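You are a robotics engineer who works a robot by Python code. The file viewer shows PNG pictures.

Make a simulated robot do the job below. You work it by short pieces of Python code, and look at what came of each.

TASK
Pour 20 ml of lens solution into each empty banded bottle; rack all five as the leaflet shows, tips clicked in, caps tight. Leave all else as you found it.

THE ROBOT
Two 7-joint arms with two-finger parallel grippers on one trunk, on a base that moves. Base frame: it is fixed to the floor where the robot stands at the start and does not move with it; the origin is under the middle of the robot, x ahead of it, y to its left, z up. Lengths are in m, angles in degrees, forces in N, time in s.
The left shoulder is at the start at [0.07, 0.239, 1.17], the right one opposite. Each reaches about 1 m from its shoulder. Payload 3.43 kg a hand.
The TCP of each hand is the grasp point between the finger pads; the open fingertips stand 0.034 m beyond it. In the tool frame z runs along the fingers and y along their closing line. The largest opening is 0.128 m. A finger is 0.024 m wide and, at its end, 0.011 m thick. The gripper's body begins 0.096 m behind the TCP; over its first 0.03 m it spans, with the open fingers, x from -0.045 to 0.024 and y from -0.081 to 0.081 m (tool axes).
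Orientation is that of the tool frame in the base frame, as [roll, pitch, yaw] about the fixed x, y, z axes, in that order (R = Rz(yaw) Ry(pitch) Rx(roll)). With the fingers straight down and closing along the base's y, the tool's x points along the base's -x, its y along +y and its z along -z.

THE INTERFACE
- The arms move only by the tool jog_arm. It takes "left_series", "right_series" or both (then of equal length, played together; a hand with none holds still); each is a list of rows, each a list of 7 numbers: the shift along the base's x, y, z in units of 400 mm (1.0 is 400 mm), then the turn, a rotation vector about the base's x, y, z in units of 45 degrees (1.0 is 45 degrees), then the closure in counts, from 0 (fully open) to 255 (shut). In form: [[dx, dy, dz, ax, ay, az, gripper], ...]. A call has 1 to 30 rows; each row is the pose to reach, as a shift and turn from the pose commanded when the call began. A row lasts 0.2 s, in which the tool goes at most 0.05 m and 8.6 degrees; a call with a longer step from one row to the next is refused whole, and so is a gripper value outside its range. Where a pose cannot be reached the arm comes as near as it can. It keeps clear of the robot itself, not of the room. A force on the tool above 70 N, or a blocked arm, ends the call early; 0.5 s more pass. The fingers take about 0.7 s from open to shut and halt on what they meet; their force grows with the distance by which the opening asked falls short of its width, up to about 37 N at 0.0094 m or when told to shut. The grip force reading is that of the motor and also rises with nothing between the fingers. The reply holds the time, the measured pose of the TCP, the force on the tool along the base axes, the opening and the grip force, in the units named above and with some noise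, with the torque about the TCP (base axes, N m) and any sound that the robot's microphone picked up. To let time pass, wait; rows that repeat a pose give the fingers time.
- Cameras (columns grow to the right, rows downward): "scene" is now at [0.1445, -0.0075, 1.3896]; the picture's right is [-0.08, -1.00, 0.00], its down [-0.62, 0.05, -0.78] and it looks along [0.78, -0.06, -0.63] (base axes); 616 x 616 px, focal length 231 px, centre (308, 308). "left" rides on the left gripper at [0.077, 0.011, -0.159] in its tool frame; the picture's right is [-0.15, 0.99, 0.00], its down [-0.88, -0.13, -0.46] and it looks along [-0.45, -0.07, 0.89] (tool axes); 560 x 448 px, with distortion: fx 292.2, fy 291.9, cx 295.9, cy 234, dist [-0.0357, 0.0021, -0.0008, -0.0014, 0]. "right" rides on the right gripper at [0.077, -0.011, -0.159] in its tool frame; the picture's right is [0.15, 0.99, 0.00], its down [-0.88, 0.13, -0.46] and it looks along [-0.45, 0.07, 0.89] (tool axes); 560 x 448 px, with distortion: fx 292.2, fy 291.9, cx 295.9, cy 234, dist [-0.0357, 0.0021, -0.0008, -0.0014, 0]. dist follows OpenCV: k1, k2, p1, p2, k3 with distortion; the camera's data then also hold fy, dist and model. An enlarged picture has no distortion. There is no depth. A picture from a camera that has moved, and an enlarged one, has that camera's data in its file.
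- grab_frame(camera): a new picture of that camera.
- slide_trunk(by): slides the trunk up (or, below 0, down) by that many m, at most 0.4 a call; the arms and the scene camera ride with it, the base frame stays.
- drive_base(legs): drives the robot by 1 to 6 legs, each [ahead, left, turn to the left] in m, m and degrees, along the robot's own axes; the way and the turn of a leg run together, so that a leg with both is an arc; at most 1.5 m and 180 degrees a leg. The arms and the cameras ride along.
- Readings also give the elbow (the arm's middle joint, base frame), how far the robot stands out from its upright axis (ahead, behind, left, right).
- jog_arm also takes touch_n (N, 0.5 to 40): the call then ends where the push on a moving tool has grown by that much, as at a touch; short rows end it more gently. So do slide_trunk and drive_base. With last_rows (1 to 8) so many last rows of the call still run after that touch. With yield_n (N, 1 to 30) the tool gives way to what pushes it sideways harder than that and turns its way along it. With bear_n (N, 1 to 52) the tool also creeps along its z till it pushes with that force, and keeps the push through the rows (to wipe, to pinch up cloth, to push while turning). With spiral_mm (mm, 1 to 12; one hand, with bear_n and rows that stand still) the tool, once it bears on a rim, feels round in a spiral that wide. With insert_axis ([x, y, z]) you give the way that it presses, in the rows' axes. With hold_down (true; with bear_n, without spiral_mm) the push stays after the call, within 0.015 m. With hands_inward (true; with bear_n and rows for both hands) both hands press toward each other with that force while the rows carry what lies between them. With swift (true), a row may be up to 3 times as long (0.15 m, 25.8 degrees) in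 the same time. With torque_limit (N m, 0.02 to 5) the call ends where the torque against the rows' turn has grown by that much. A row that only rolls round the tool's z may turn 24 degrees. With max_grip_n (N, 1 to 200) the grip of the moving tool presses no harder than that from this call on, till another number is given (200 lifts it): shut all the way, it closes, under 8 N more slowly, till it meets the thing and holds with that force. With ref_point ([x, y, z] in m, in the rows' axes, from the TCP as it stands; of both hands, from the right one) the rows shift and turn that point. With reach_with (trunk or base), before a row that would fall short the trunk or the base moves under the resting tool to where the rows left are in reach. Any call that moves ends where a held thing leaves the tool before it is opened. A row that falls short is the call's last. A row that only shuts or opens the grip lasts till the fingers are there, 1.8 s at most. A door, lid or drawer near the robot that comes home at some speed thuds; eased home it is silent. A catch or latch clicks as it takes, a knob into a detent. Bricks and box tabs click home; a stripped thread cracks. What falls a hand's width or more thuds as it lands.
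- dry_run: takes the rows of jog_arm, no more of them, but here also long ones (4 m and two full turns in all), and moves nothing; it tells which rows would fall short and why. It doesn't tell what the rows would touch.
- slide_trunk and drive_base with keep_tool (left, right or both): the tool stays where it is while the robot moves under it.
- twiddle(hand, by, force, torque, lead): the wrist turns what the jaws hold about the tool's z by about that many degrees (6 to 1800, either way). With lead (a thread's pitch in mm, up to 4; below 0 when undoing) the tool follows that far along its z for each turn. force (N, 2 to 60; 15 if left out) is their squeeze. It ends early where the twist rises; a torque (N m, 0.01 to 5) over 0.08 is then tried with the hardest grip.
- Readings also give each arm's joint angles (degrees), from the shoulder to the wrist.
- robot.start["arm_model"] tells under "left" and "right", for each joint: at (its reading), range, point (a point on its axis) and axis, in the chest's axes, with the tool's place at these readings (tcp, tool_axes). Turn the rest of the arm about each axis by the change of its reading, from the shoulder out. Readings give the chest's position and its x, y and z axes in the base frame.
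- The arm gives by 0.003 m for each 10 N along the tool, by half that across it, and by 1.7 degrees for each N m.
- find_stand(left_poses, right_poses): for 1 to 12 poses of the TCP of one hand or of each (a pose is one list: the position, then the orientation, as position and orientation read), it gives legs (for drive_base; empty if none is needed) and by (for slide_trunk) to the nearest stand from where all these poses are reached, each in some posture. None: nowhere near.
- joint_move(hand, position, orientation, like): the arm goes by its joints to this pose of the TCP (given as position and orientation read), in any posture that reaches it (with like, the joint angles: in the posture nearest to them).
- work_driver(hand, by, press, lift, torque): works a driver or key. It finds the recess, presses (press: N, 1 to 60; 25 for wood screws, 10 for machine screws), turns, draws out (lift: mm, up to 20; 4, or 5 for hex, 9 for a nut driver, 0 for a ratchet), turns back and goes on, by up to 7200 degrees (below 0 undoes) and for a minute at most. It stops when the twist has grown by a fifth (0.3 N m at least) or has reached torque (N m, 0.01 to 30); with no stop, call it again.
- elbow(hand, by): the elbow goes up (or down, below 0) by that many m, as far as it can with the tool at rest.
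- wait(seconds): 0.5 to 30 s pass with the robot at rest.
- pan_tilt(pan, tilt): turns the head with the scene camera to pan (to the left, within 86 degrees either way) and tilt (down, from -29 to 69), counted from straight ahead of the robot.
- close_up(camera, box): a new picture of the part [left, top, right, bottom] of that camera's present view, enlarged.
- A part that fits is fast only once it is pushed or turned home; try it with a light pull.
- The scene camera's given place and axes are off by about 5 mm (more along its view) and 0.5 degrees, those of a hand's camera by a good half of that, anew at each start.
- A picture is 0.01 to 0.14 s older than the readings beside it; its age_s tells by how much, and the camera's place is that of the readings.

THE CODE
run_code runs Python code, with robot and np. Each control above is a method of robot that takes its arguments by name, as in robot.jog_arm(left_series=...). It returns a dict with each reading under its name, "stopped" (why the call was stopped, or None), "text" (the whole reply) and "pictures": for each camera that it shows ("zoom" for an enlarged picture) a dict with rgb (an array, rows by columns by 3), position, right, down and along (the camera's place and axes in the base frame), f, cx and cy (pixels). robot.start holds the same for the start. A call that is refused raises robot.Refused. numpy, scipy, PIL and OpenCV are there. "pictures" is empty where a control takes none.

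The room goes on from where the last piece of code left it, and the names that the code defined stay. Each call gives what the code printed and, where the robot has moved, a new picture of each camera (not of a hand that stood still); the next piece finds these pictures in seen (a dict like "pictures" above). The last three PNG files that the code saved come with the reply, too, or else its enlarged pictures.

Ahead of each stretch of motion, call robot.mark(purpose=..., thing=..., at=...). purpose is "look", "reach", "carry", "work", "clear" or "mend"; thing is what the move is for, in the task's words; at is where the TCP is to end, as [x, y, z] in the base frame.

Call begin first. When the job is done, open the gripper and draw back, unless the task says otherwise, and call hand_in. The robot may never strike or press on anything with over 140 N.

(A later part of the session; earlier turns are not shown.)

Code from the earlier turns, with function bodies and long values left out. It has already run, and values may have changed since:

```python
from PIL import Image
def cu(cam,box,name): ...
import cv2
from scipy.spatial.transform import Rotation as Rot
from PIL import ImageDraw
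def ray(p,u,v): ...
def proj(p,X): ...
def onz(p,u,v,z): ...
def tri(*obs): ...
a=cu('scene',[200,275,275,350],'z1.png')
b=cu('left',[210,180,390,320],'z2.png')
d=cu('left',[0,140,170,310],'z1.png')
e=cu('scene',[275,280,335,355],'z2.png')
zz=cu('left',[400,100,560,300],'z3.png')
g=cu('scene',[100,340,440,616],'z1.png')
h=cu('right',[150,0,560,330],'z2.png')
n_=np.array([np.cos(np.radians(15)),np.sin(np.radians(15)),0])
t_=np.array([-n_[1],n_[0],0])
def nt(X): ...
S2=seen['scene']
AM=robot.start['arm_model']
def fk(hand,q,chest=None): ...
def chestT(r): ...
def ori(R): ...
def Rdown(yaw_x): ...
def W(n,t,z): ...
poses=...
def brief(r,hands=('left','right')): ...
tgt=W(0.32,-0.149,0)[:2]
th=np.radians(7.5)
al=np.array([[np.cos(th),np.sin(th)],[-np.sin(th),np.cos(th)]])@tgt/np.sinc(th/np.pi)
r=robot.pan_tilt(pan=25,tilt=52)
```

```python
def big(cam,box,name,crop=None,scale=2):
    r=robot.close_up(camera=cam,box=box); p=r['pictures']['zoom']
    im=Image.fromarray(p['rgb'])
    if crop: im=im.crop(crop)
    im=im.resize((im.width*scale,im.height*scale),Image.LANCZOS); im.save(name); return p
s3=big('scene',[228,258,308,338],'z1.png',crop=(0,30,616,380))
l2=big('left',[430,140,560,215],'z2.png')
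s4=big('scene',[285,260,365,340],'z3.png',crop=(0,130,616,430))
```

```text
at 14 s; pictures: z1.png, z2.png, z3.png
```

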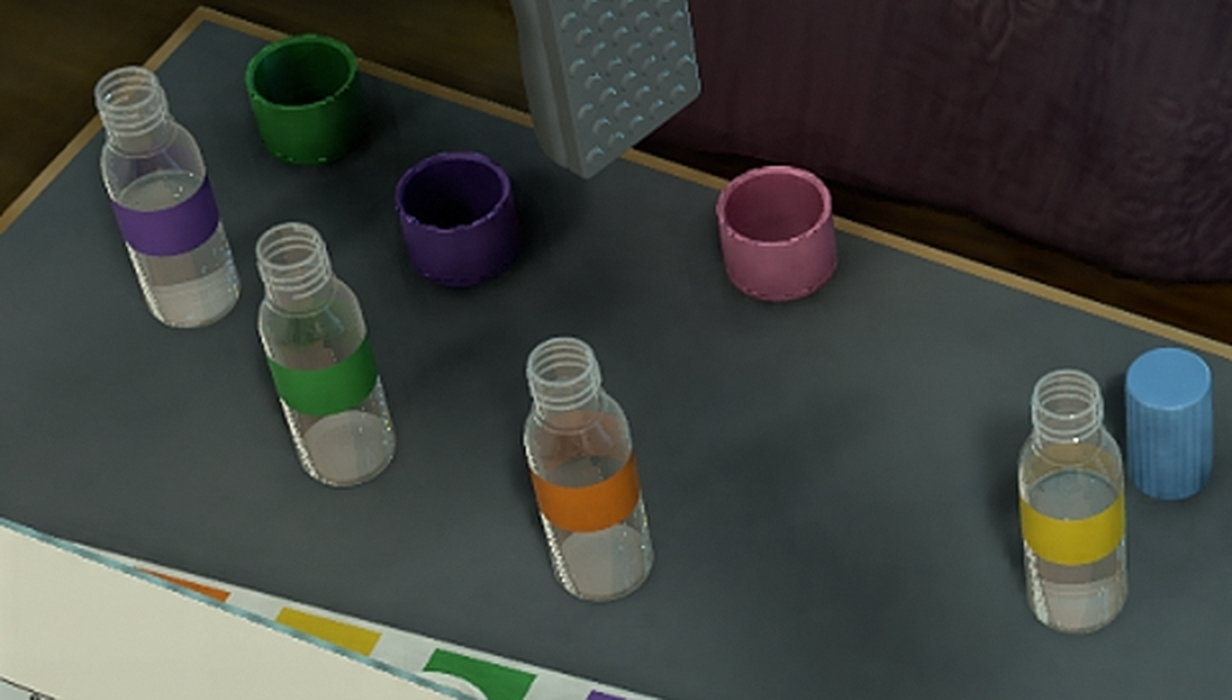

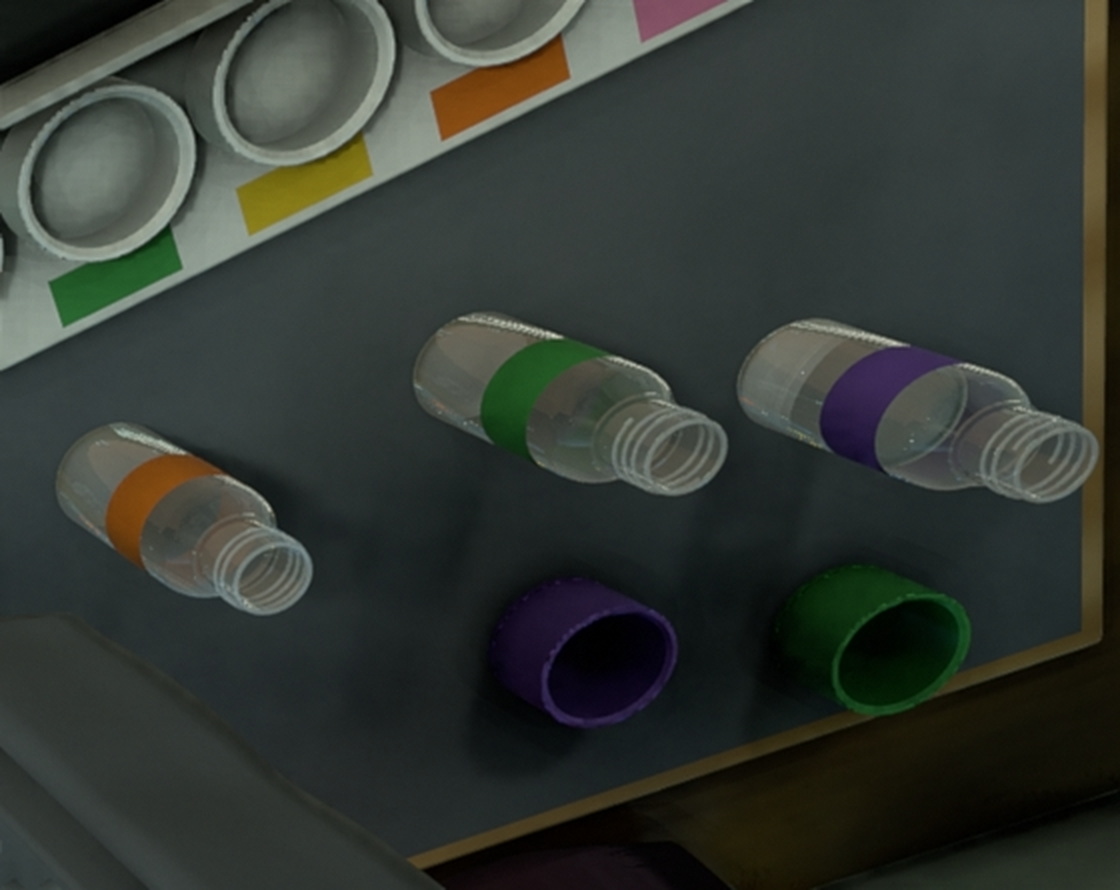

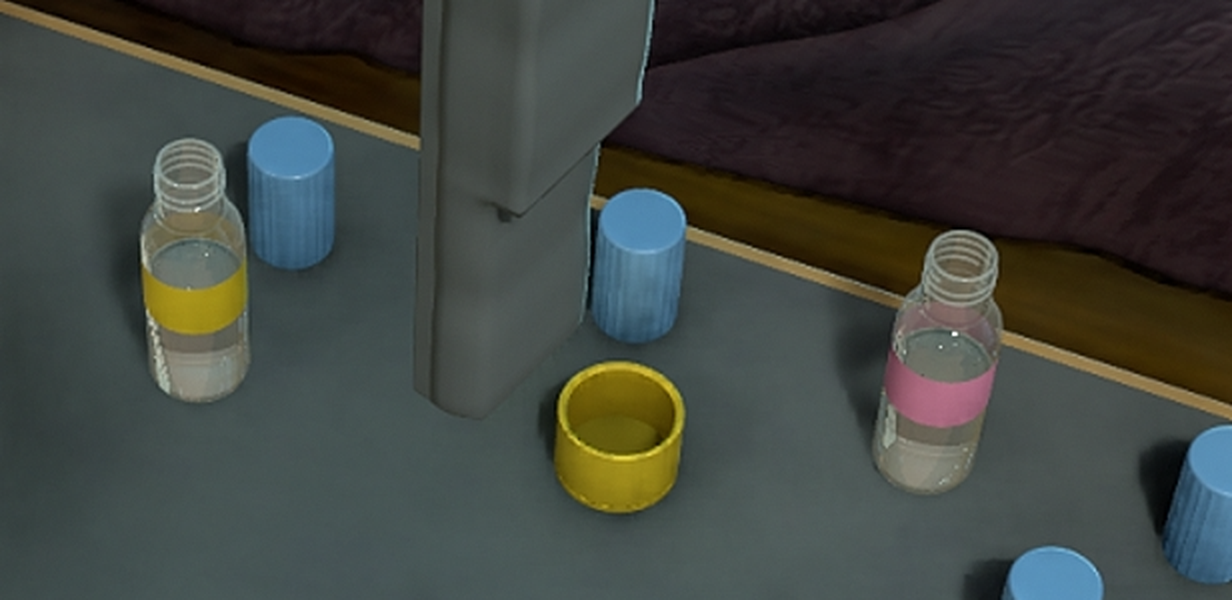

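```python
def zoom(cam,box): return robot.close_up(camera=cam,box=[int(round(x)) for x in box])['pictures']['zoom']
def zoom_at(cam,X,half,pic=None):
    pic=pic or robot.grab_frame(camera=cam)['pictures'][cam]
    u,v=proj(pic,X); H,Wd=pic['rgb'].shape[:2]
    hw=half*Wd/H
    u=np.clip(u,hw,Wd-hw); v=np.clip(v,half,H-half)
    return zoom(cam,[u-hw,v-half,u+hw,v+half])
def grid(p,name,crop=None,scale=2,step=50,marks=None,circles=None,gain=1.0):
    im=Image.fromarray(np.clip(p['rgb']*float(gain),0,255).astype(np.uint8)); x0=y0=0
    if crop: im=im.crop(tuple(int(c) for c in crop)); x0,y0=int(crop[0]),int(crop[1])
    w0,h0=im.size
    im=im.resize((int(w0*scale),int(h0*scale)),Image.LANCZOS); d=ImageDraw.Draw(im)
    f=lambda u,v:((u-x0+0.5)*scale-0.5,(v-y0+0.5)*scale-0.5)
    if step:
        for u in range((x0//step+1)*step,x0+w0,step):
            x=f(u,0)[0]; d.line([(x,0),(x,8)],fill=(255,255,0)); d.text((x+2,8),str(u),fill=(255,255,0))
        for v in range((y0//step+1)*step,y0+h0,step):
            y=f(0,v)[1]; d.line([(0,y),(8,y)],fill=(255,255,0)); d.text((10,y-5),str(v),fill=(255,255,0))
    for X in (marks or []):
        x,y=f(*proj(p,X)); d.line([(x-5,y),(x+5,y)],fill=(255,0,0)); d.line([(x,y-5),(x,y+5)],fill=(255,0,0))
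    for c in (circles or []):
        pts=proj(p,circ(*c))
        for q in pts: x,y=f(*q); d.ellipse([x-0.8,y-0.8,x+0.8,y+0.8],fill=(255,0,0))
    if name: im.save(name)
    return im
def circ(C,r,axis=(0,0,1),n=40):
    a=np.array(axis,float);a/=np.linalg.norm(a);u=np.cross(a,[1,0,0] if abs(a[0])<0.9 else [0,1,0]);u/=np.linalg.norm(u);v=np.cross(a,u)
    th=np.linspace(0,2*np.pi,n,endpoint=False)
    return np.array(C)+r*(np.outer(np.cos(th),u)+np.outer(np.sin(th),v))
sA=zoom('scene',[290,280,380,370]); lA=zoom('left',[225,165,405,309]); rA=zoom('right',[390,170,560,320])
grid(sA,'z1.png',scale=1.5);grid(lA,'z2.png',scale=2,gain=1.3);grid(rA,'z3.png',scale=2,gain=1.2)
```

```text
at 14 s; pictures: z1.png, z2.png, z3.png
```

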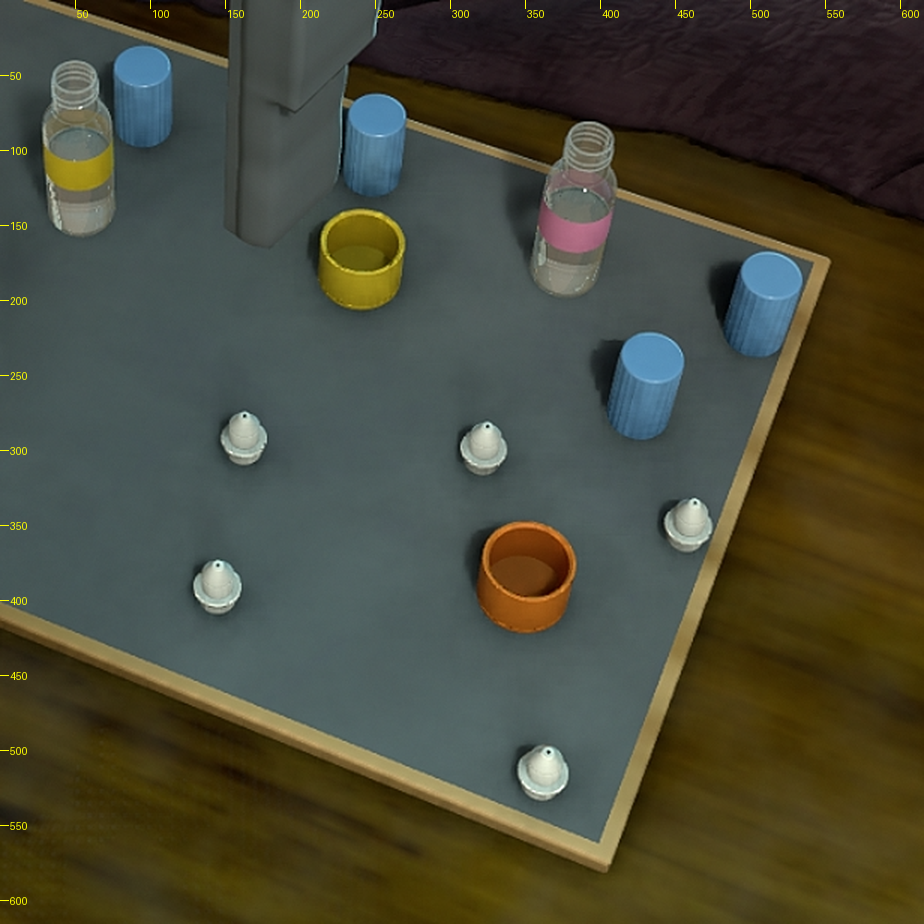

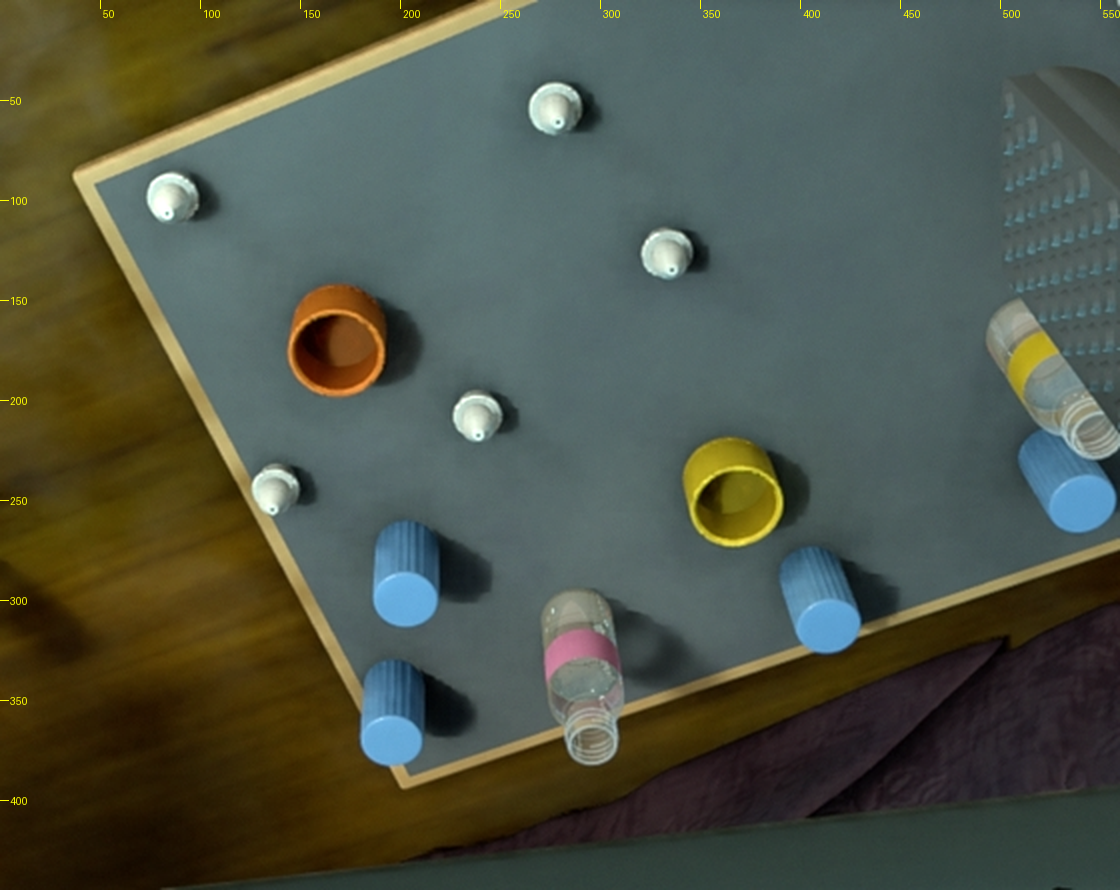

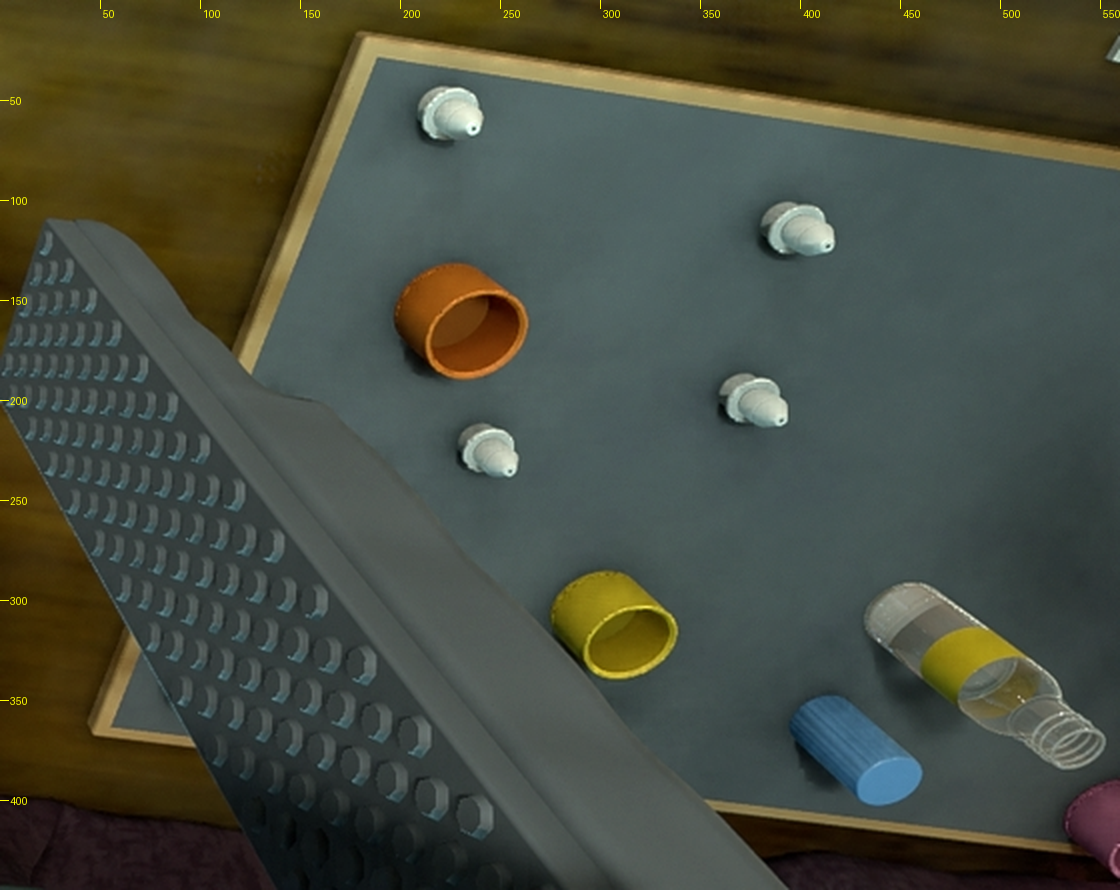

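```python
from scipy.optimize import least_squares
OBS=[]  # (cam, pic, name, u, v, sigma_px)
def add(cam,p,d,scale=1,off=(0,0),sig=0.8):
    q={k:v for k,v in p.items() if k!='rgb'}
    for k,(u,v) in d.items(): OBS.append((cam,q,k,(u+0.5)/scale-0.5+off[0],(v+0.5)/scale-0.5+off[1],sig))
add('scene',sA,dict(tipA=(549,753),tipB=(218,566),tipC=(245,415),tipD=(487,427),tipE=(695,503),cupO=(528,562),cupY=(362,242),cap1=(143,66),cap2=(377,115),cap3=(652,357),cap4=(771,275),botK=(590,140),botY=(75,77),cN=(600,843),cF=(813,267)),1.5)
add('left',lA,dict(tipA=(168,213),tipB=(558,122),tipC=(672,270),tipD=(480,434),tipE=(273,511),cupO=(336,352),cupY=(737,506),cap1=(1081,502),cap2=(828,625),cap3=(406,599),cap4=(391,740),botK=(591,743),cN=(95,183),cF=(410,776)),2)
add('right',rA,dict(tipA=(473,129),tipB=(826,243),tipC=(780,419),tipD=(508,470),cupO=(476,335),cupY=(630,642),cap2=(889,781),botY=(1077,748),cN=(378,58),cF=(112,726)),2)
add('scene',a,dict(tipA=(467,368),tipB=(176,401),tipC=(132,327),tipD=(302,252),tipE=(458,222),cupO=(380,296),cupY=(143,214),cap2=(103,143),cap3=(379,165),cap4=(418,98),botK=(258,58),cN=(527,411)),sig=1.2)
add('left',b,dict(tipA=(92,191),tipB=(342,137),tipC=(413,227),tipD=(288,322),tipE=(161,363),cupO=(199,273),cN=(46,165)),sig=1.0)
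add('scene',s3,dict(botP=(128,87),botG=(289,243),botO=(562,357),botY=(1067,388),cupG=(302,69),cupP=(454,190),cupK=(774,204),cap1=(1169,376),cFL=(205,20)),2,(0,30))
add('left',l2,dict(botP=(1058,463),botG=(687,454),botO=(275,581),cupG=(901,654),cupP=(609,668),cFL=(1082,631)),2)
add('left',zz,dict(botG=(510,270),botO=(363,307),cupP=(461,326)),sig=1.2)
add('scene',e,dict(bigM=(279,113)),sig=1.5); add('left',d,dict(bigM=(60,332)),sig=1.5)
CAL={c:np.zeros(6) for c in('scene','left','right')}
def corr(p,cam,x=None):
    x=CAL[cam] if x is None else x
    Rm=np.stack([p['right'],p['down'],p['along']],1); U,_,Vt=np.linalg.svd(Rm); Rm=U@Vt
    q=dict(p); q['position']=np.array(p['position'])+Rm@x[:3]; R2=Rm@Rot.from_rotvec(x[3:]).as_matrix()
    q['right'],q['down'],q['along']=R2.T; return q
PT={}
def BA(verbose=True,extra=None):
    names=sorted({o[2] for o in OBS}); names=[k for k in names if sum(o[2]==k for o in OBS)>=2]
    views={}
    for o in OBS:
        if o[2] in names: views.setdefault(id(o[1]),[]).append(o)
    X0=[tri(*[(o[1],o[3],o[4]) for o in OBS if o[2]==k])[0] for k in names]
    cams=['scene','left','right']; vk=list(views)
    def res(x):
        C={c:x[6*i:6*i+6] for i,c in enumerate(cams)}; X=x[18:18+3*len(names)].reshape(-1,3); V=x[18+3*len(names):].reshape(-1,6)
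        r=[]
        for j,k in enumerate(vk):
            os_=views[k]; q=corr(os_[0][1],os_[0][0],C[os_[0][0]]+V[j])
            uv=np.atleast_2d(proj(q,[X[names.index(o[2])] for o in os_]))
            r+=list(((uv-np.array([[o[3],o[4]] for o in os_]))/np.array([[o[5]] for o in os_])).ravel())
        for c in cams:
            s=1 if c=='scene' else 0.55
            r+=list(C[c][:3]/(0.004*s))+list(C[c][3:]/np.radians(0.4*s))
        r+=list((V[:,:3]/0.0003).ravel())+list((V[:,3:]/np.radians(0.06)).ravel())
        if extra: r+=list(extra(C,{k:X[i] for i,k in enumerate(names)}))
        return np.array(r)
    x0=np.r_[np.concatenate([CAL[c] for c in cams]),np.ravel(X0),np.zeros(6*len(vk))]
    s=least_squares(res,x0,loss='soft_l1',f_scale=2,x_scale=0.001)
    for i,c in enumerate(cams): CAL[c]=s.x[6*i:6*i+6].copy()
    for i,k in enumerate(names): PT[k]=s.x[18+3*i:21+3*i].copy()
    cov=np.linalg.pinv(s.jac.T@s.jac); sd=np.sqrt(np.diag(cov))
    if verbose:
        print('rms',np.sqrt(np.mean(s.fun**2)),'max',np.abs(s.fun).max())
        for i,c in enumerate(cams): print(c,CAL[c][:3]*1000,np.degrees(CAL[c][3:]),'sd',sd[6*i:6*i+3]*1000,np.degrees(sd[6*i+3:6*i+6]))
        for i,k in enumerate(names): print(k,PT[k],nt(PT[k]),(sd[18+3*i:21+3*i]*1000).round(1))
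    return s
s=BA()
sB=zoom('scene',[350,360,430,440]); lB=zoom('left',[75,130,195,226]); rB=zoom('right',[370,50,500,154])
grid(sB,'z1.png',scale=1.5);grid(lB,'z2.png',scale=2,gain=1.3);grid(rB,'z3.png',scale=2,gain=1.2)
```

```text
rms 5.892381822172959 max 70.83201993939542
scene [-2.5718 -1.8098 -9.0905] [0.029  0.5304 0.4261] sd [2.1687 2.655  2.1589] [0.1733 0.1577 0.161 ]
left [0.7085 0.2832 1.2088] [-0.1138  0.2378 -0.2354] sd [1.5458 1.598  1.7964] [0.1461 0.155  0.1585]
right [-0.5432  0.6362  1.4539] [0.0041 0.1347 0.3292] sd [1.9978 1.822  1.888 ] [0.1727 0.1845 0.1727]
bigM [ 0.7398 -0.0394  0.9737] [ 0.7044 -0.2295  0.9737] [2.2 2.  2.2]
botG [0.8428 0.6228 0.8482] [0.9753 0.3835 0.8482] [3.  4.4 4.9]
botK [1.0235 0.2501 0.8544] [ 1.0533 -0.0234  0.8544] [2.9 2.  3. ]
botO [0.8588 0.5359 0.8482] [0.9683 0.2953 0.8482] [2.9 3.5 4.6]
botP [0.8592 0.7086 0.8439] [1.0133 0.4621 0.8439] [4.2 7.2 7.2]
botY [0.9307 0.4249 0.8506] [1.009  0.1695 0.8506] [2.7 2.5 3.2]
cF [1.0938 0.174  0.7684] [ 1.1016 -0.1151  0.7684] [3.2 2.2 3.2]
cFL [0.9501 0.8108 0.7501] [1.1276 0.5372 0.7501] [ 7.  11.6 11.6]
cN [0.8251 0.107  0.7705] [ 0.8247 -0.1102  0.7705] [2.1 1.6 2.7]
cap1 [0.9792 0.4311 0.8112] [1.0574 0.163  0.8112] [3.1 2.6 4. ]
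cap2 [0.945  0.3003 0.9065] [0.9905 0.0455 0.9065] [2.6 2.2 2.9]
cap3 [0.9849 0.1905 0.8081] [ 1.0006 -0.0709  0.8081] [2.8 1.9 3.1]
cap4 [1.0451 0.1751 0.8101] [ 1.0548 -0.1013  0.8101] [3.1 2.  3.2]
cupG [0.9303 0.7318 0.7875] [1.088  0.4661 0.7875] [5.5 8.3 8.9]
cupO [0.8904 0.1811 0.7937] [ 0.9069 -0.0555  0.7937] [2.3 1.7 2.8]
cupP [0.9207 0.655  0.7913] [1.0589 0.3944 0.7913] [4.1 5.3 6.2]
cupY [0.9734 0.3143 0.7924] [1.0215 0.0517 0.7924] [2.7 2.1 3.1]
tipA [0.8316 0.1344 0.7941] [ 0.838  -0.0854  0.7941] [2.1 1.6 2.7]
tipB [0.8198 0.2668 0.794 ] [0.8609 0.0456 0.794 ] [2.1 1.6 2.9]
tipC [0.8775 0.299  0.7938] [0.925  0.0618 0.7938] [2.3 1.8 2.9]
tipD [0.93   0.2253 0.7933] [ 0.9566 -0.023   0.7933] [2.4 1.8 2.9]
tipE [0.9491 0.1476 0.7934] [ 0.955  -0.103   0.7934] [2.6 1.8 2.9]
at 14 s; pictures: z1.png, z2.png, z3.png
```

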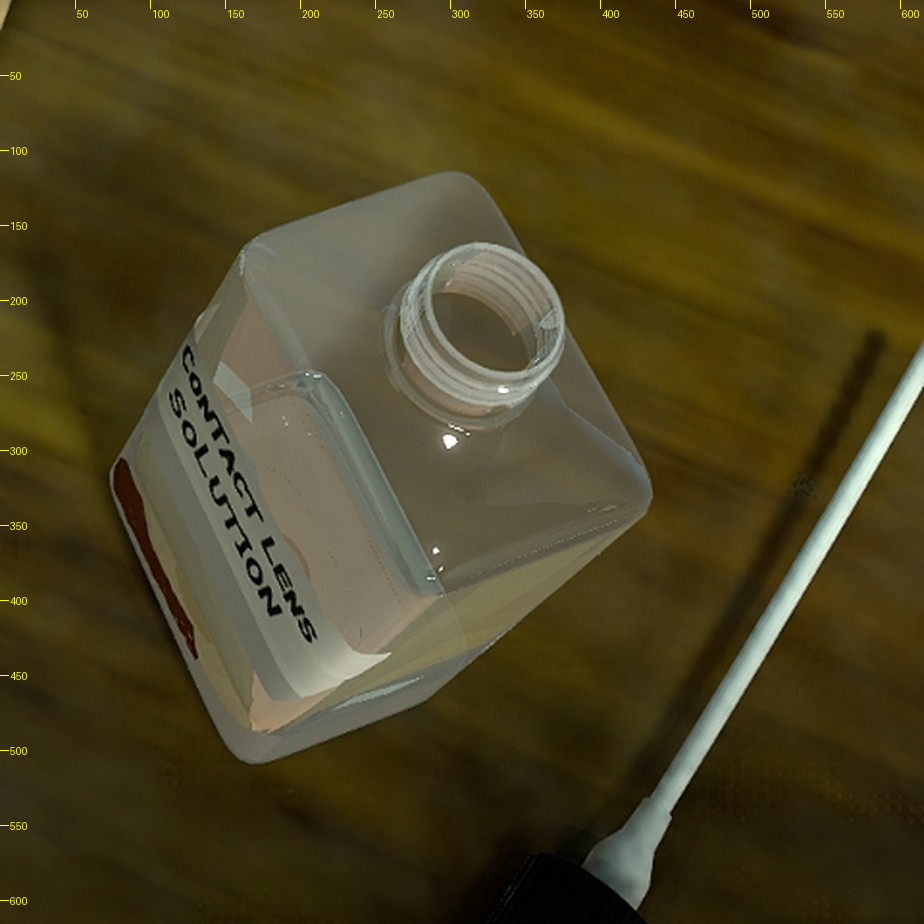

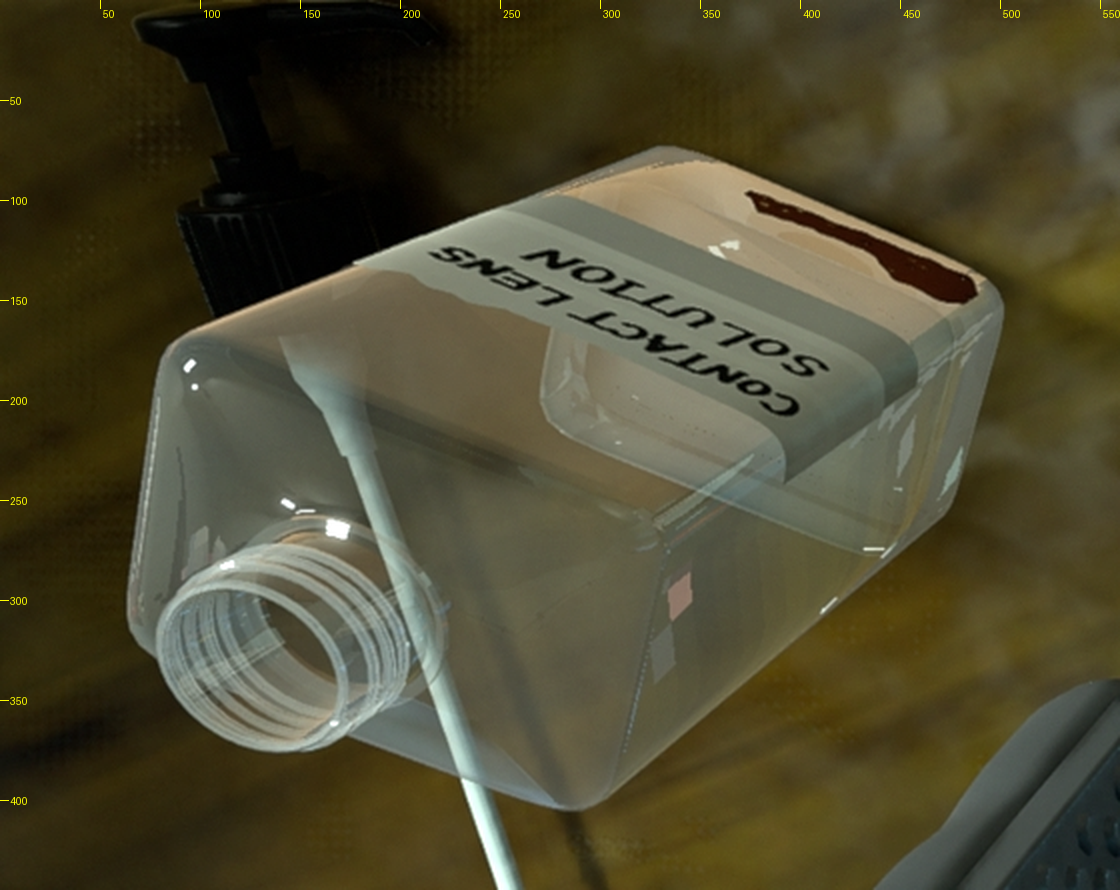

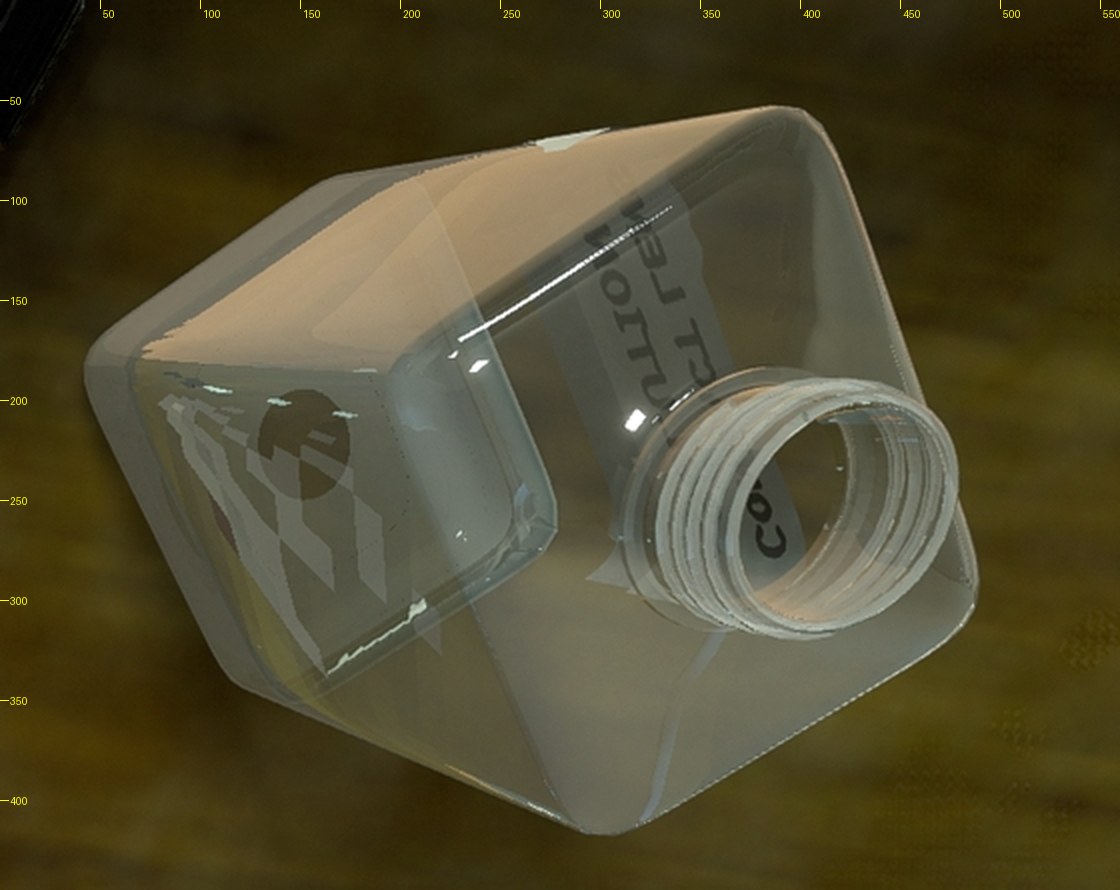

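```python
OBS[:]=[(o[0],o[1],'cap1',*o[3:]) if (o[0]=='right' and o[2]=='cap2') else o for o in OBS]
add('scene',sB,dict(bigM=(493,310)),1.5,sig=1);add('left',lB,dict(bigM=(252,667)),2,sig=1);add('right',rB,dict(bigM=(843,513)),2,sig=1)
def samez(C,X):
    r=[]
    for grp in (['tipA','tipB','tipC','tipD','tipE'],['cupO','cupY','cupG','cupP'],['cap1','cap2','cap3','cap4'],['botG','botO','botP','botY','botK'],['cN','cF','cFL']):
        z=np.array([X[k][2] for k in grp if k in X]); r+=list((z-z.mean())/0.0002)
    return r
s=BA(extra=samez)
sil=[(corr(sB,'scene'),1.5,[(110,480),(250,763),(230,745),(340,735),(420,705),(540,605),(652,495),(620,420),(470,177),(450,172),(350,205),(248,243),(180,355),(170,610)]),
(corr(lB,'left'),2,[(665,146),(500,215),(300,287),(170,350),(145,480),(127,610),(575,810),(460,778),(750,673),(945,515),(980,400),(1003,305),(850,212)]),
(corr(rB,'right'),2,[(85,372),(200,270),(330,178),(500,150),(700,118),(780,106),(825,135),(870,265),(978,595),(960,635),(800,735),(620,833),(590,833),(420,765),(232,682),(160,535)])]
def rrect(a_,b_,rc):
    P=[]
    for k,(sx,sy) in enumerate([(1,1),(-1,1),(-1,-1),(1,-1)]):
        for th in np.linspace(0,np.pi/2,8)+k*np.pi/2: P.append([sx*(a_/2-rc)+rc*np.cos(th),sy*(b_/2-rc)+rc*np.sin(th)])
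    return np.array(P)
def bigpts(x):
    cx,cy,yaw,a_,b_,rc,z0,z1=x; P=rrect(a_,b_,rc)@np.array([[np.cos(yaw),np.sin(yaw)],[-np.sin(yaw),np.cos(yaw)]])+[cx,cy]
    return np.r_[np.c_[P,np.full(32,z0)],np.c_[P,np.full(32,z1)]]
def hulldist(uv,pts):
    hull=cv2.convexHull(uv.astype(np.float32))[:,0].astype(float)
    idx=cv2.convexHull(uv.astype(np.float32),returnPoints=False)[:,0]; Hh=uv[idx]; E=np.roll(Hh,-1,0)-Hh; N=np.c_[E[:,1],-E[:,0]]; N/=np.linalg.norm(N,axis=1)[:,None]+1e-12
    c=Hh.mean(0); N*=np.sign(((Hh-c)*N).sum(1))[:,None]
    return np.array([((p-Hh)*N).sum(1).max() for p in pts])
def rs(x): return np.concatenate([hulldist(proj(p,bigpts(x)),np.array(pts)/sc) for p,sc,pts in sil])
ft=least_squares(rs,[0.74,-0.039,np.radians(58),0.075,0.055,0.007,0.767,0.935],x_scale=0.001,loss='soft_l1')
BIG=ft.x; print(BIG,np.degrees(BIG[2]),np.sqrt(np.mean(ft.fun**2)))
grid(corr(rB,'right'),'z1.png',scale=2,marks=list(bigpts(BIG)[::4]),circles=[(PT['bigM'],0.015),(PT['bigM'],0.0125)])
```

```text
rms 0.5287101522484556 max 2.2570939992022927
scene [-2.6683  1.0333 -7.4608] [0.1293 0.4803 0.4894] sd [1.8928 2.1439 1.8186] [0.1355 0.1446 0.1353]
left [ 1.5032 -0.2712  0.985 ] [-0.0219  0.1566 -0.2435] sd [1.4744 1.4261 1.6846] [0.1322 0.1401 0.1363]
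right [-0.2829 -0.2655  0.4088] [-0.0858  0.1592  0.0914] sd [1.8634 1.6634 1.7639] [0.1546 0.155  0.1483]
bigM [ 0.7387 -0.0381  0.9737] [ 0.7037 -0.228   0.9737] [1.5 1.5 1.9]
botG [0.8394 0.6186 0.8523] [0.9709 0.3803 0.8523] [2.  2.4 2.4]
botK [1.0233 0.2506 0.8523] [ 1.0533 -0.0228  0.8523] [2.5 1.8 2.4]
botO [0.8552 0.5326 0.8523] [0.9639 0.2931 0.8523] [1.9 2.1 2.4]
botP [0.8536 0.6996 0.8523] [1.0056 0.4548 0.8523] [2.1 2.7 2.4]
botY [0.9277 0.4232 0.8523] [1.0057 0.1687 0.8523] [2.1 2.  2.4]
cF [1.0914 0.1742 0.7694] [ 1.0993 -0.1142  0.7694] [2.6 2.  2.4]
cFL [0.9377 0.7908 0.7695] [1.1104 0.5212 0.7695] [2.5 3.1 2.4]
cN [0.8239 0.1074 0.7695] [ 0.8236 -0.1095  0.7695] [1.8 1.5 2.4]
cap1 [0.98   0.4328 0.8077] [1.0587 0.1644 0.8077] [2.3 2.1 2.5]
cap2 [1.018  0.3417 0.8077] [1.0717 0.0666 0.8077] [2.4 1.9 2.6]
cap3 [0.9832 0.1908 0.8077] [ 0.9991 -0.0702  0.8077] [2.3 1.8 2.5]
cap4 [1.0449 0.1757 0.8077] [ 1.0548 -0.1007  0.8077] [2.6 1.9 2.5]
cupG [0.9255 0.7255 0.7931] [1.0817 0.4612 0.7931] [2.3 2.8 2.4]
cupO [0.8889 0.1815 0.7931] [ 0.9056 -0.0548  0.7931] [1.9 1.6 2.4]
cupP [0.9179 0.6524 0.7931] [1.0555 0.3926 0.7931] [2.2 2.5 2.4]
cupY [0.9711 0.3141 0.7931] [1.0193 0.0521 0.7931] [2.2 1.8 2.4]
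tipA [0.8302 0.1348 0.7934] [ 0.8368 -0.0847  0.7934] [1.8 1.5 2.4]
tipB [0.8183 0.2671 0.7935] [0.8596 0.0462 0.7935] [1.7 1.5 2.4]
tipC [0.8759 0.2993 0.7934] [0.9235 0.0624 0.7934] [1.9 1.6 2.4]
tipD [0.9281 0.2255 0.7934] [ 0.9548 -0.0224  0.7934] [2.1 1.7 2.4]
tipE [0.9471 0.148  0.7934] [ 0.9532 -0.1022  0.7934] [2.2 1.7 2.4]
[ 0.7389 -0.038   0.9902  0.0801  0.0613  0.0079  0.7688  0.9339] 56.7321187980439 1.4823146584821763
at 14 s; pictures: z1.png
```

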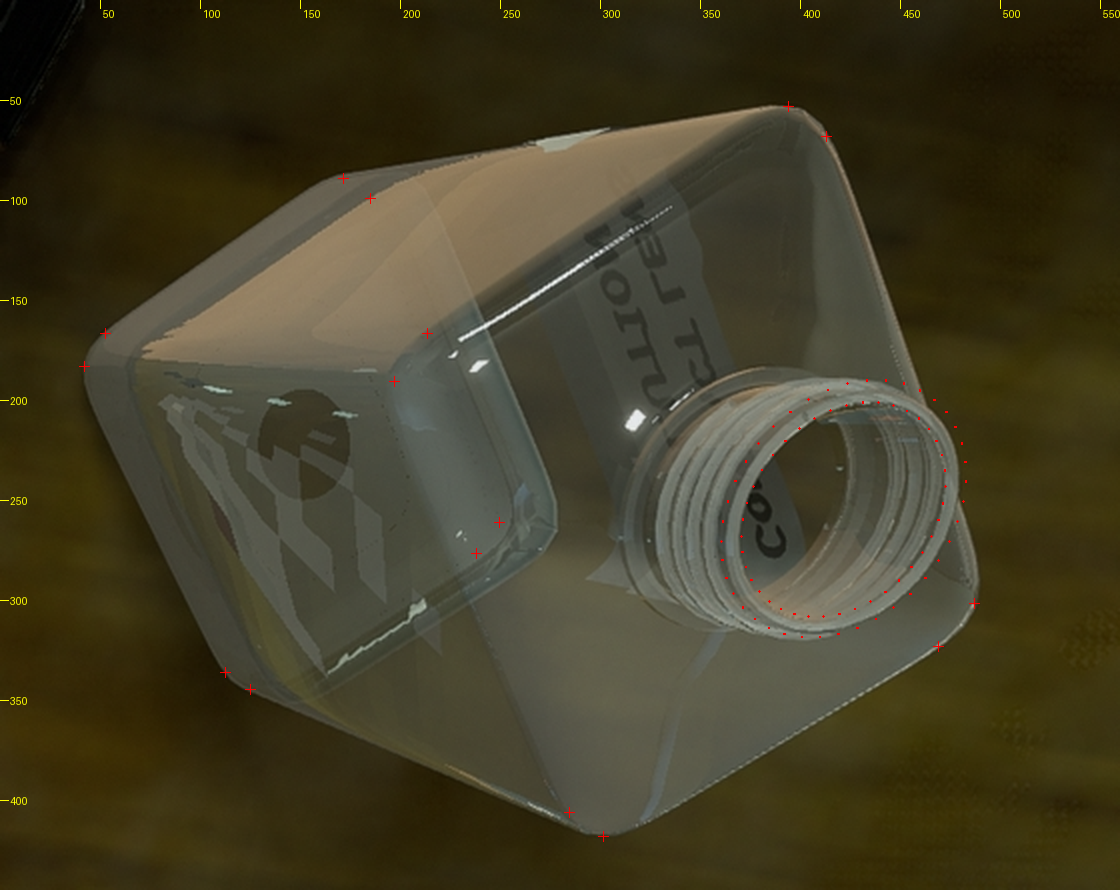

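```python
ST={}
def upd(r):
    for k,v in r.items():
        if k not in('pictures','text'): ST[k]=v
    return r
upd(r)
def pose(hd): return np.array(ST[hd+'_position']),Rot.from_euler('xyz',ST[hd+'_orientation'],degrees=True).as_matrix()
def ik(hd,P,R,swivel=None,q0=None,chest=None,ez=None):
    chest=chestT(ST) if chest is None else chest
    q0=np.array(ST[hd+'_joint angles'] if q0 is None else q0,float); rg=np.array(AM[hd]['range'])
    def res(q):
        T,pts=fk(hd,q,chest)
        r=list((T[:3,3]-P)*1000)+list(np.degrees(Rot.from_matrix(T[:3,:3]@R.T).as_rotvec())*2)
        if swivel is not None: r.append((swiv(hd,pts)-swivel)*0.1)
        return np.r_[r,(q-q0)*0.003]
    s=least_squares(res,np.clip(q0,rg[:,0]+.5,rg[:,1]-.5),bounds=(rg[:,0],rg[:,1]))
    T,pts=fk(hd,s.x,chest); return s.x,np.linalg.norm(s.fun[:6]),pts
def swiv(hd,pts):
    u=pts[5]-pts[1];u/=np.linalg.norm(u);dn=np.array([0,0,-1.]);dn=dn-u*(dn@u);dn/=np.linalg.norm(dn);o=np.cross(u,dn)*(1 if hd=='left' else -1)
    e_=pts[3]-pts[1];return np.degrees(np.arctan2(e_@o,e_@dn))
LEAF=(W(0.755,0.135,1.019),W(0.755,0.555,1.019))
def segd(a0,a1,b0,b1):
    A=np.linspace(a0,a1,40);B=np.linspace(b0,b1,60);return np.linalg.norm(A[:,None]-B[None],axis=2).min()
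def clear(pts): return round(min(segd(pts[3],pts[5],*LEAF)-0.045,segd(pts[1],pts[3],*LEAF)-0.065),3)
T,pts=fk('left',ST['left_joint angles'],chestT(ST)); print('swivel now',swiv('left',pts))
for name,p in dict(orange=(0.964,0.293,0.86),spot=(0.70,-0.02,0.86),s1=(0.885,0.256,0.82),s5=(0.876,0.44,0.82),cap5=(0.86,0.52,0.825),cap1=(1.059,0.164,0.825),cap4=(1.055,-0.1,0.825),tipA=(0.837,-0.085,0.81),cupP=(1.055,0.393,0.82)).items():
    for yx in(-75,105):
        q,e_,pts=ik('left',W(*p),Rdown(yx),swivel=85,q0=[84,40,-60,80,80,-100,-30 if yx<0 else 130]); print(name,yx,q.round(0),round(e_,1),nt(pts[3]),clear(pts))
def rows_to(hd,Ps,Rs,gs):
    P0_,R0_=pose(hd)
    return [[float(x) for x in np.r_[(P-P0_)/0.4,Rot.from_matrix(R@R0_.T).as_rotvec(degrees=True)/45,g]] for P,R,g in zip(Ps,Rs,gs)]
print(robot.dry_run(left_series=rows_to('left',[W(0.964,0.293,1.1),W(0.964,0.293,0.86)],[Rdown(-75)]*2,[0,0]))['text'])
```

```text
swivel now 68.84671519980334
orange -75 [ 57.  52. -71.  79.  72. -79. 115.] 0.0 [0.6537 0.4056 1.1694] 0.078
orange 105 [  63.   32. -117.    2.  164.  -92.  172.] 147.8 [0.7365 0.2868 1.1309] 0.048
spot -75 [  35.   34.  -68.  131.   48. -107.  172.] 0.2 [0.6309 0.3027 1.0211] 0.052
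spot 105 [ -9. -23.  -6. 134. 151. 115.  77.] 18.9 [ 0.3729 -0.0816  0.9228] 0.155
s1 -75 [ 45.  56. -65.  94.  65. -78. 126.] 0.0 [0.6038 0.4247 1.1384] 0.027
s1 105 [ 23.  65. -71. 112. 164.  49. 172.] 107.7 [0.4986 0.4638 1.1291] 0.05
s5 -75 [ 35.  62. -48.  76.  70. -76.  98.] 0.0 [0.5508 0.4555 1.1475] 0.024
s5 105 [  55.   44. -113.    2.  164.  -89.  172.] 118.3 [0.6715 0.3595 1.1178] -0.006
cap5 -75 [ 33.  64. -42.  66.  72. -76.  85.] 0.0 [0.5401 0.4628 1.1547] 0.025
cap5 105 [  55.   49. -112.    2.  164.  -84.  172.] 101.1 [0.6491 0.3881 1.1301] -0.006
cap1 -75 [ 65.  31. -81.  56.  74. -75. 116.] 0.0 [0.7556 0.2773 1.1585] 0.075
cap1 105 [  60.   22. -102.    2.  164.  -73.  172.] 150.2 [0.7558 0.2117 1.1036] 0.02
cap4 -75 [ 69.   7. -90.  49.  76. -74. 135.] 0.0 [0.8036 0.1028 1.1612] 0.089
cap4 105 [ 55.   3. -87.   2. 164. -63. 172.] 174.9 [0.7567 0.0744 1.0724] 0.016
tipA -75 [ 63.  25. -96. 101.  62. -79. 172.] 0.0 [0.7609 0.2342 1.1278] 0.042
tipA 105 [ 12. -18.  -7. 102. 162. 115.  94.] 1.7 [ 0.5189 -0.052   0.927 ] 0.166
cupP -75 [ 66.  33. -74.  20.  81. -72.  77.] 0.0 [0.7533 0.2888 1.1677] 0.084
cupP 105 [  59.   35. -104.    2.  164.  -63.  172.] 115.1 [0.7208 0.3025 1.121 ] 0.028
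every row is in reach
at 14 s; pictures: scene
```

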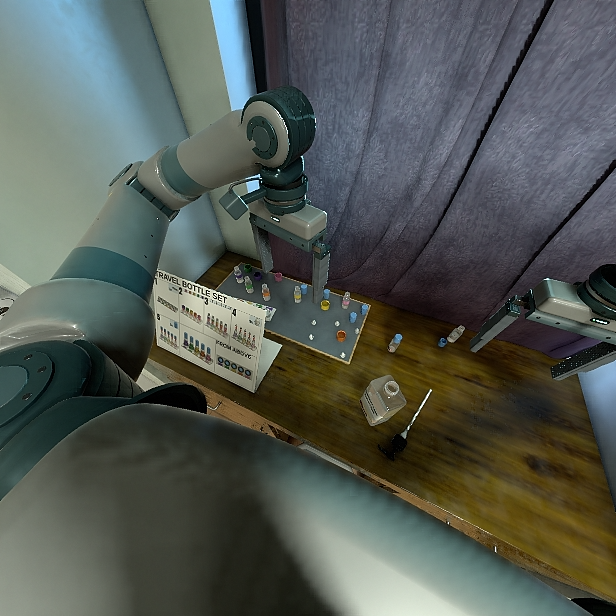

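```python
from scipy.spatial.transform import Slerp
from scipy.ndimage import gaussian_filter1d
GR={'left':0.,'right':0.}
def cnt(w): return float(np.clip(255*(1-w/0.128),0,255))
def plan(hd,wps,speed=0.18,wspeed=32,grip=None,round_=0.03,ramp=0.5,gspan=(0,1)):
    """wps: list of (P,R or None). returns lists of row poses"""
    P0_,R0_=pose(hd); Ps=[P0_];Rs=[R0_]
    for P,R in wps: Ps.append(np.array(P,float)); Rs.append(R)
    seg=[np.linalg.norm(Ps[i+1]-Ps[i]) for i in range(len(wps))]
    if Rs[-1] is None: Rs[-1]=[R for R in Rs if R is not None][-1]
    ks=[i for i,R in enumerate(Rs) if R is not None]
    dur=np.array([max(x/speed,1e-3) for x in seg])
    for i,j in zip(ks[:-1],ks[1:]):
        need=np.degrees(Rot.from_matrix(Rs[j]@Rs[i].T).magnitude())/wspeed
        if dur[i:j].sum()<need: dur[i:j]*=need/dur[i:j].sum()
    tk=np.r_[0,np.cumsum(dur)]; T=tk[-1]
    sl=Slerp(tk[ks],Rot.from_matrix([Rs[i] for i in ks]))
    N=600; tt=np.linspace(0,T,N); PP=np.stack([np.interp(tt,tk,[p[i] for p in Ps]) for i in range(3)],1)
    if len(wps)>1 and round_>0:
        sg=round_/speed/T*N/2; pad=N-1
        ext=np.r_[2*PP[0]-PP[:0:-1],PP,2*PP[-1]-PP[-2::-1]]; PP=gaussian_filter1d(ext,sg,axis=0,mode='nearest')[pad:pad+N]
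    ramp=min(ramp,T); n=max(1,int(np.ceil((T+ramp)/0.2))); TT=n*0.2
    tf=np.linspace(0,TT,2000); v=np.clip(np.minimum(tf,TT-tf)/max(ramp,1e-3),0,1); sv=np.cumsum(v); sv=sv/sv[-1]*T
    si=np.clip(np.interp(np.arange(1,n+1)*0.2,tf,sv),0,T); si[-1]=T
    oP=np.stack([np.interp(si,tt,PP[:,i]) for i in range(3)],1); oR=sl(si).as_matrix()
    g1=GR[hd] if grip is None else grip
    fr=np.clip((np.arange(1,n+1)/n-gspan[0])/(gspan[1]-gspan[0]),0,1)
    gs=np.where(fr>0,g1,GR[hd]) if gspan!=(0,1) else np.full(n,g1)
    return oP,oR,gs
def jog(hd,oP,oR,gs,hold=0,show=True,**kw):
    oP=list(oP)+[oP[-1]]*hold; oR=list(oR)+[oR[-1]]*hold; gs=list(gs)+[gs[-1]]*hold
    nchunk=int(np.ceil(len(oP)/30)); per=int(np.ceil(len(oP)/nchunk))
    for i in range(0,len(oP),per):
        r=upd(robot.jog_arm(**{hd+'_series':rows_to(hd,oP[i:i+per],oR[i:i+per],gs[i:i+per])},**kw))
        GR[hd]=float(gs[i:i+per][-1])
        if r['stopped']: break
    if show:
        brief(r,(hd,)); T,pts=fk(hd,ST[hd+'_joint angles'],chestT(ST))
        print('   err mm',((pose(hd)[0]-oP[-1])*1000).round(1),'swivel',round(swiv(hd,pts)),'leaflet clear',clear(pts),'chest z',ST['chest position'][2], {k:v for k,v in r.items() if 'sound' in k or 'heard' in k})
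    return r
def go(hd,wps,speed=0.18,wspeed=32,grip=None,round_=0.03,ramp=0.5,gspan=(0,1),hold=0,show=True,**kw):
    return jog(hd,*plan(hd,wps,speed,wspeed,grip,round_,ramp,gspan),hold=hold,show=show,**kw)
tg=np.r_[PT['botO'][:2],0.836]
robot.mark(purpose='reach',thing='empty orange banded bottle',at=[float(x) for x in tg])
r=go('left',[(W(0.92,0.23,1.11),None),(np.r_[tg[:2],0.99],Rdown(215))],grip=cnt(0.062))
print(r['text'])
```

```text
t=17.6 stopped=None
 left: pos=[0.8538 0.5315 0.9922] nt=[0.9623 0.2924 0.9922] ori=[180.0, 0.1, -144.9] F=[-0.4, -0.6, 0.5] T=[-0.02, -0.04, 0.0] w=0.0622 g=0.0
   q=[74.7, 58.6, -79.9, 88.8, 81.9, -86.4, 50.5] elbow=[0.6499 0.436  1.2515]
   err mm [-1.4 -1.1  2.2] swivel 87 leaflet clear 0.181 chest z 1.314 {}
t: 17.6
left_position: [0.8538, 0.5315, 0.9922]
left_orientation: [180.0, 0.1, -144.9]
left_wrist_force: [-0.4, -0.6, 0.5]
left_torque: [-0.02, -0.04, 0.0]
left_gripper_width: 0.0622
left_grasp_force: 0.0
left_joint angles: [74.7, 58.6, -79.9, 88.8, 81.9, -86.4, 50.5]
left_elbow: [0.5149, 0.5893, 1.2515]
right_position: [0.8654, -0.1856, 1.1438]
right_orientation: [-180.0, -0.1, -165.7]
right_wrist_force: [-0.4, 0.2, -0.4]
right_torque: [-0.02, -0.04, 0.03]
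right_gripper_width: 0.1281
right_grasp_force: 0.1
right_joint angles: [71.1, 47.7, -53.0, 130.1, -85.2, 115.4, -100.7]
right_elbow: [0.8448, -0.4919, 1.2345]
left joints allow a turn about the tool's z of: [220.0, -120.0]
trunk travel left (down, up): [-0.796, 0.144]
robot x, y, heading: [0.3561, -0.0556, 14.3]
stands out: [0.679, 0.299, 0.665, 0.621]
chest position: [0.362, -0.0582, 1.314]
chest axes: [[0.9692, 0.2464, -0.0038], [-0.2464, 0.9692, -0.0005], [0.0036, 0.0015, 1.0]]
head pan, tilt: [24.9, 52.0]
at 18 s; pictures: scene, left
```

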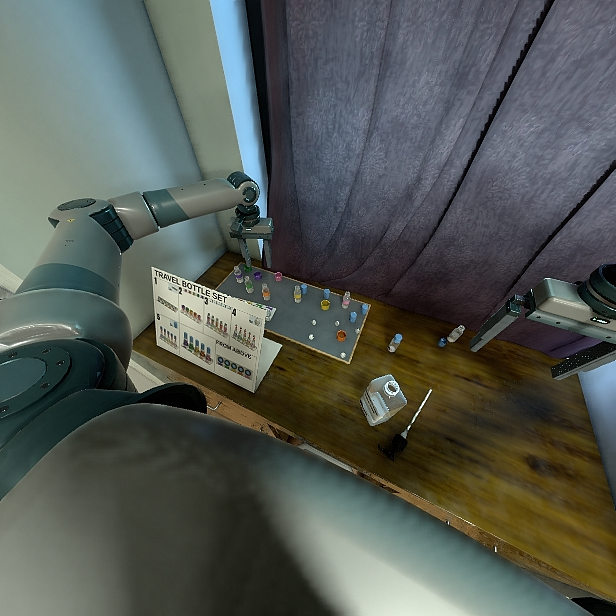

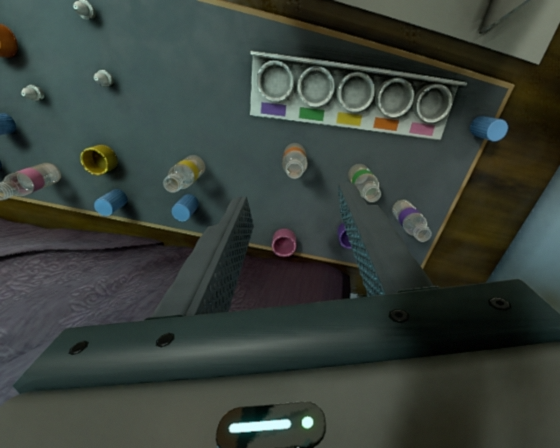

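```python
gf=robot.grab_frame(camera='left'); print(gf.keys()); print(gf['text'][:600])
lC=zoom('left',[235,25,525,257]); lD=zoom('left',[0,0,300,240]); lE=zoom('left',[245,120,445,280])
grid(lC,'z1.png',scale=2.2,gain=1.1);grid(lD,'z2.png',scale=2.2,gain=1.1);grid(lE,'z3.png',scale=2.2,gain=1.2)
```

```text
dict_keys(['stopped', 'text', 'taken', 'pictures'])
taken
at 18 s; pictures: z1.png, z2.png, z3.png
```

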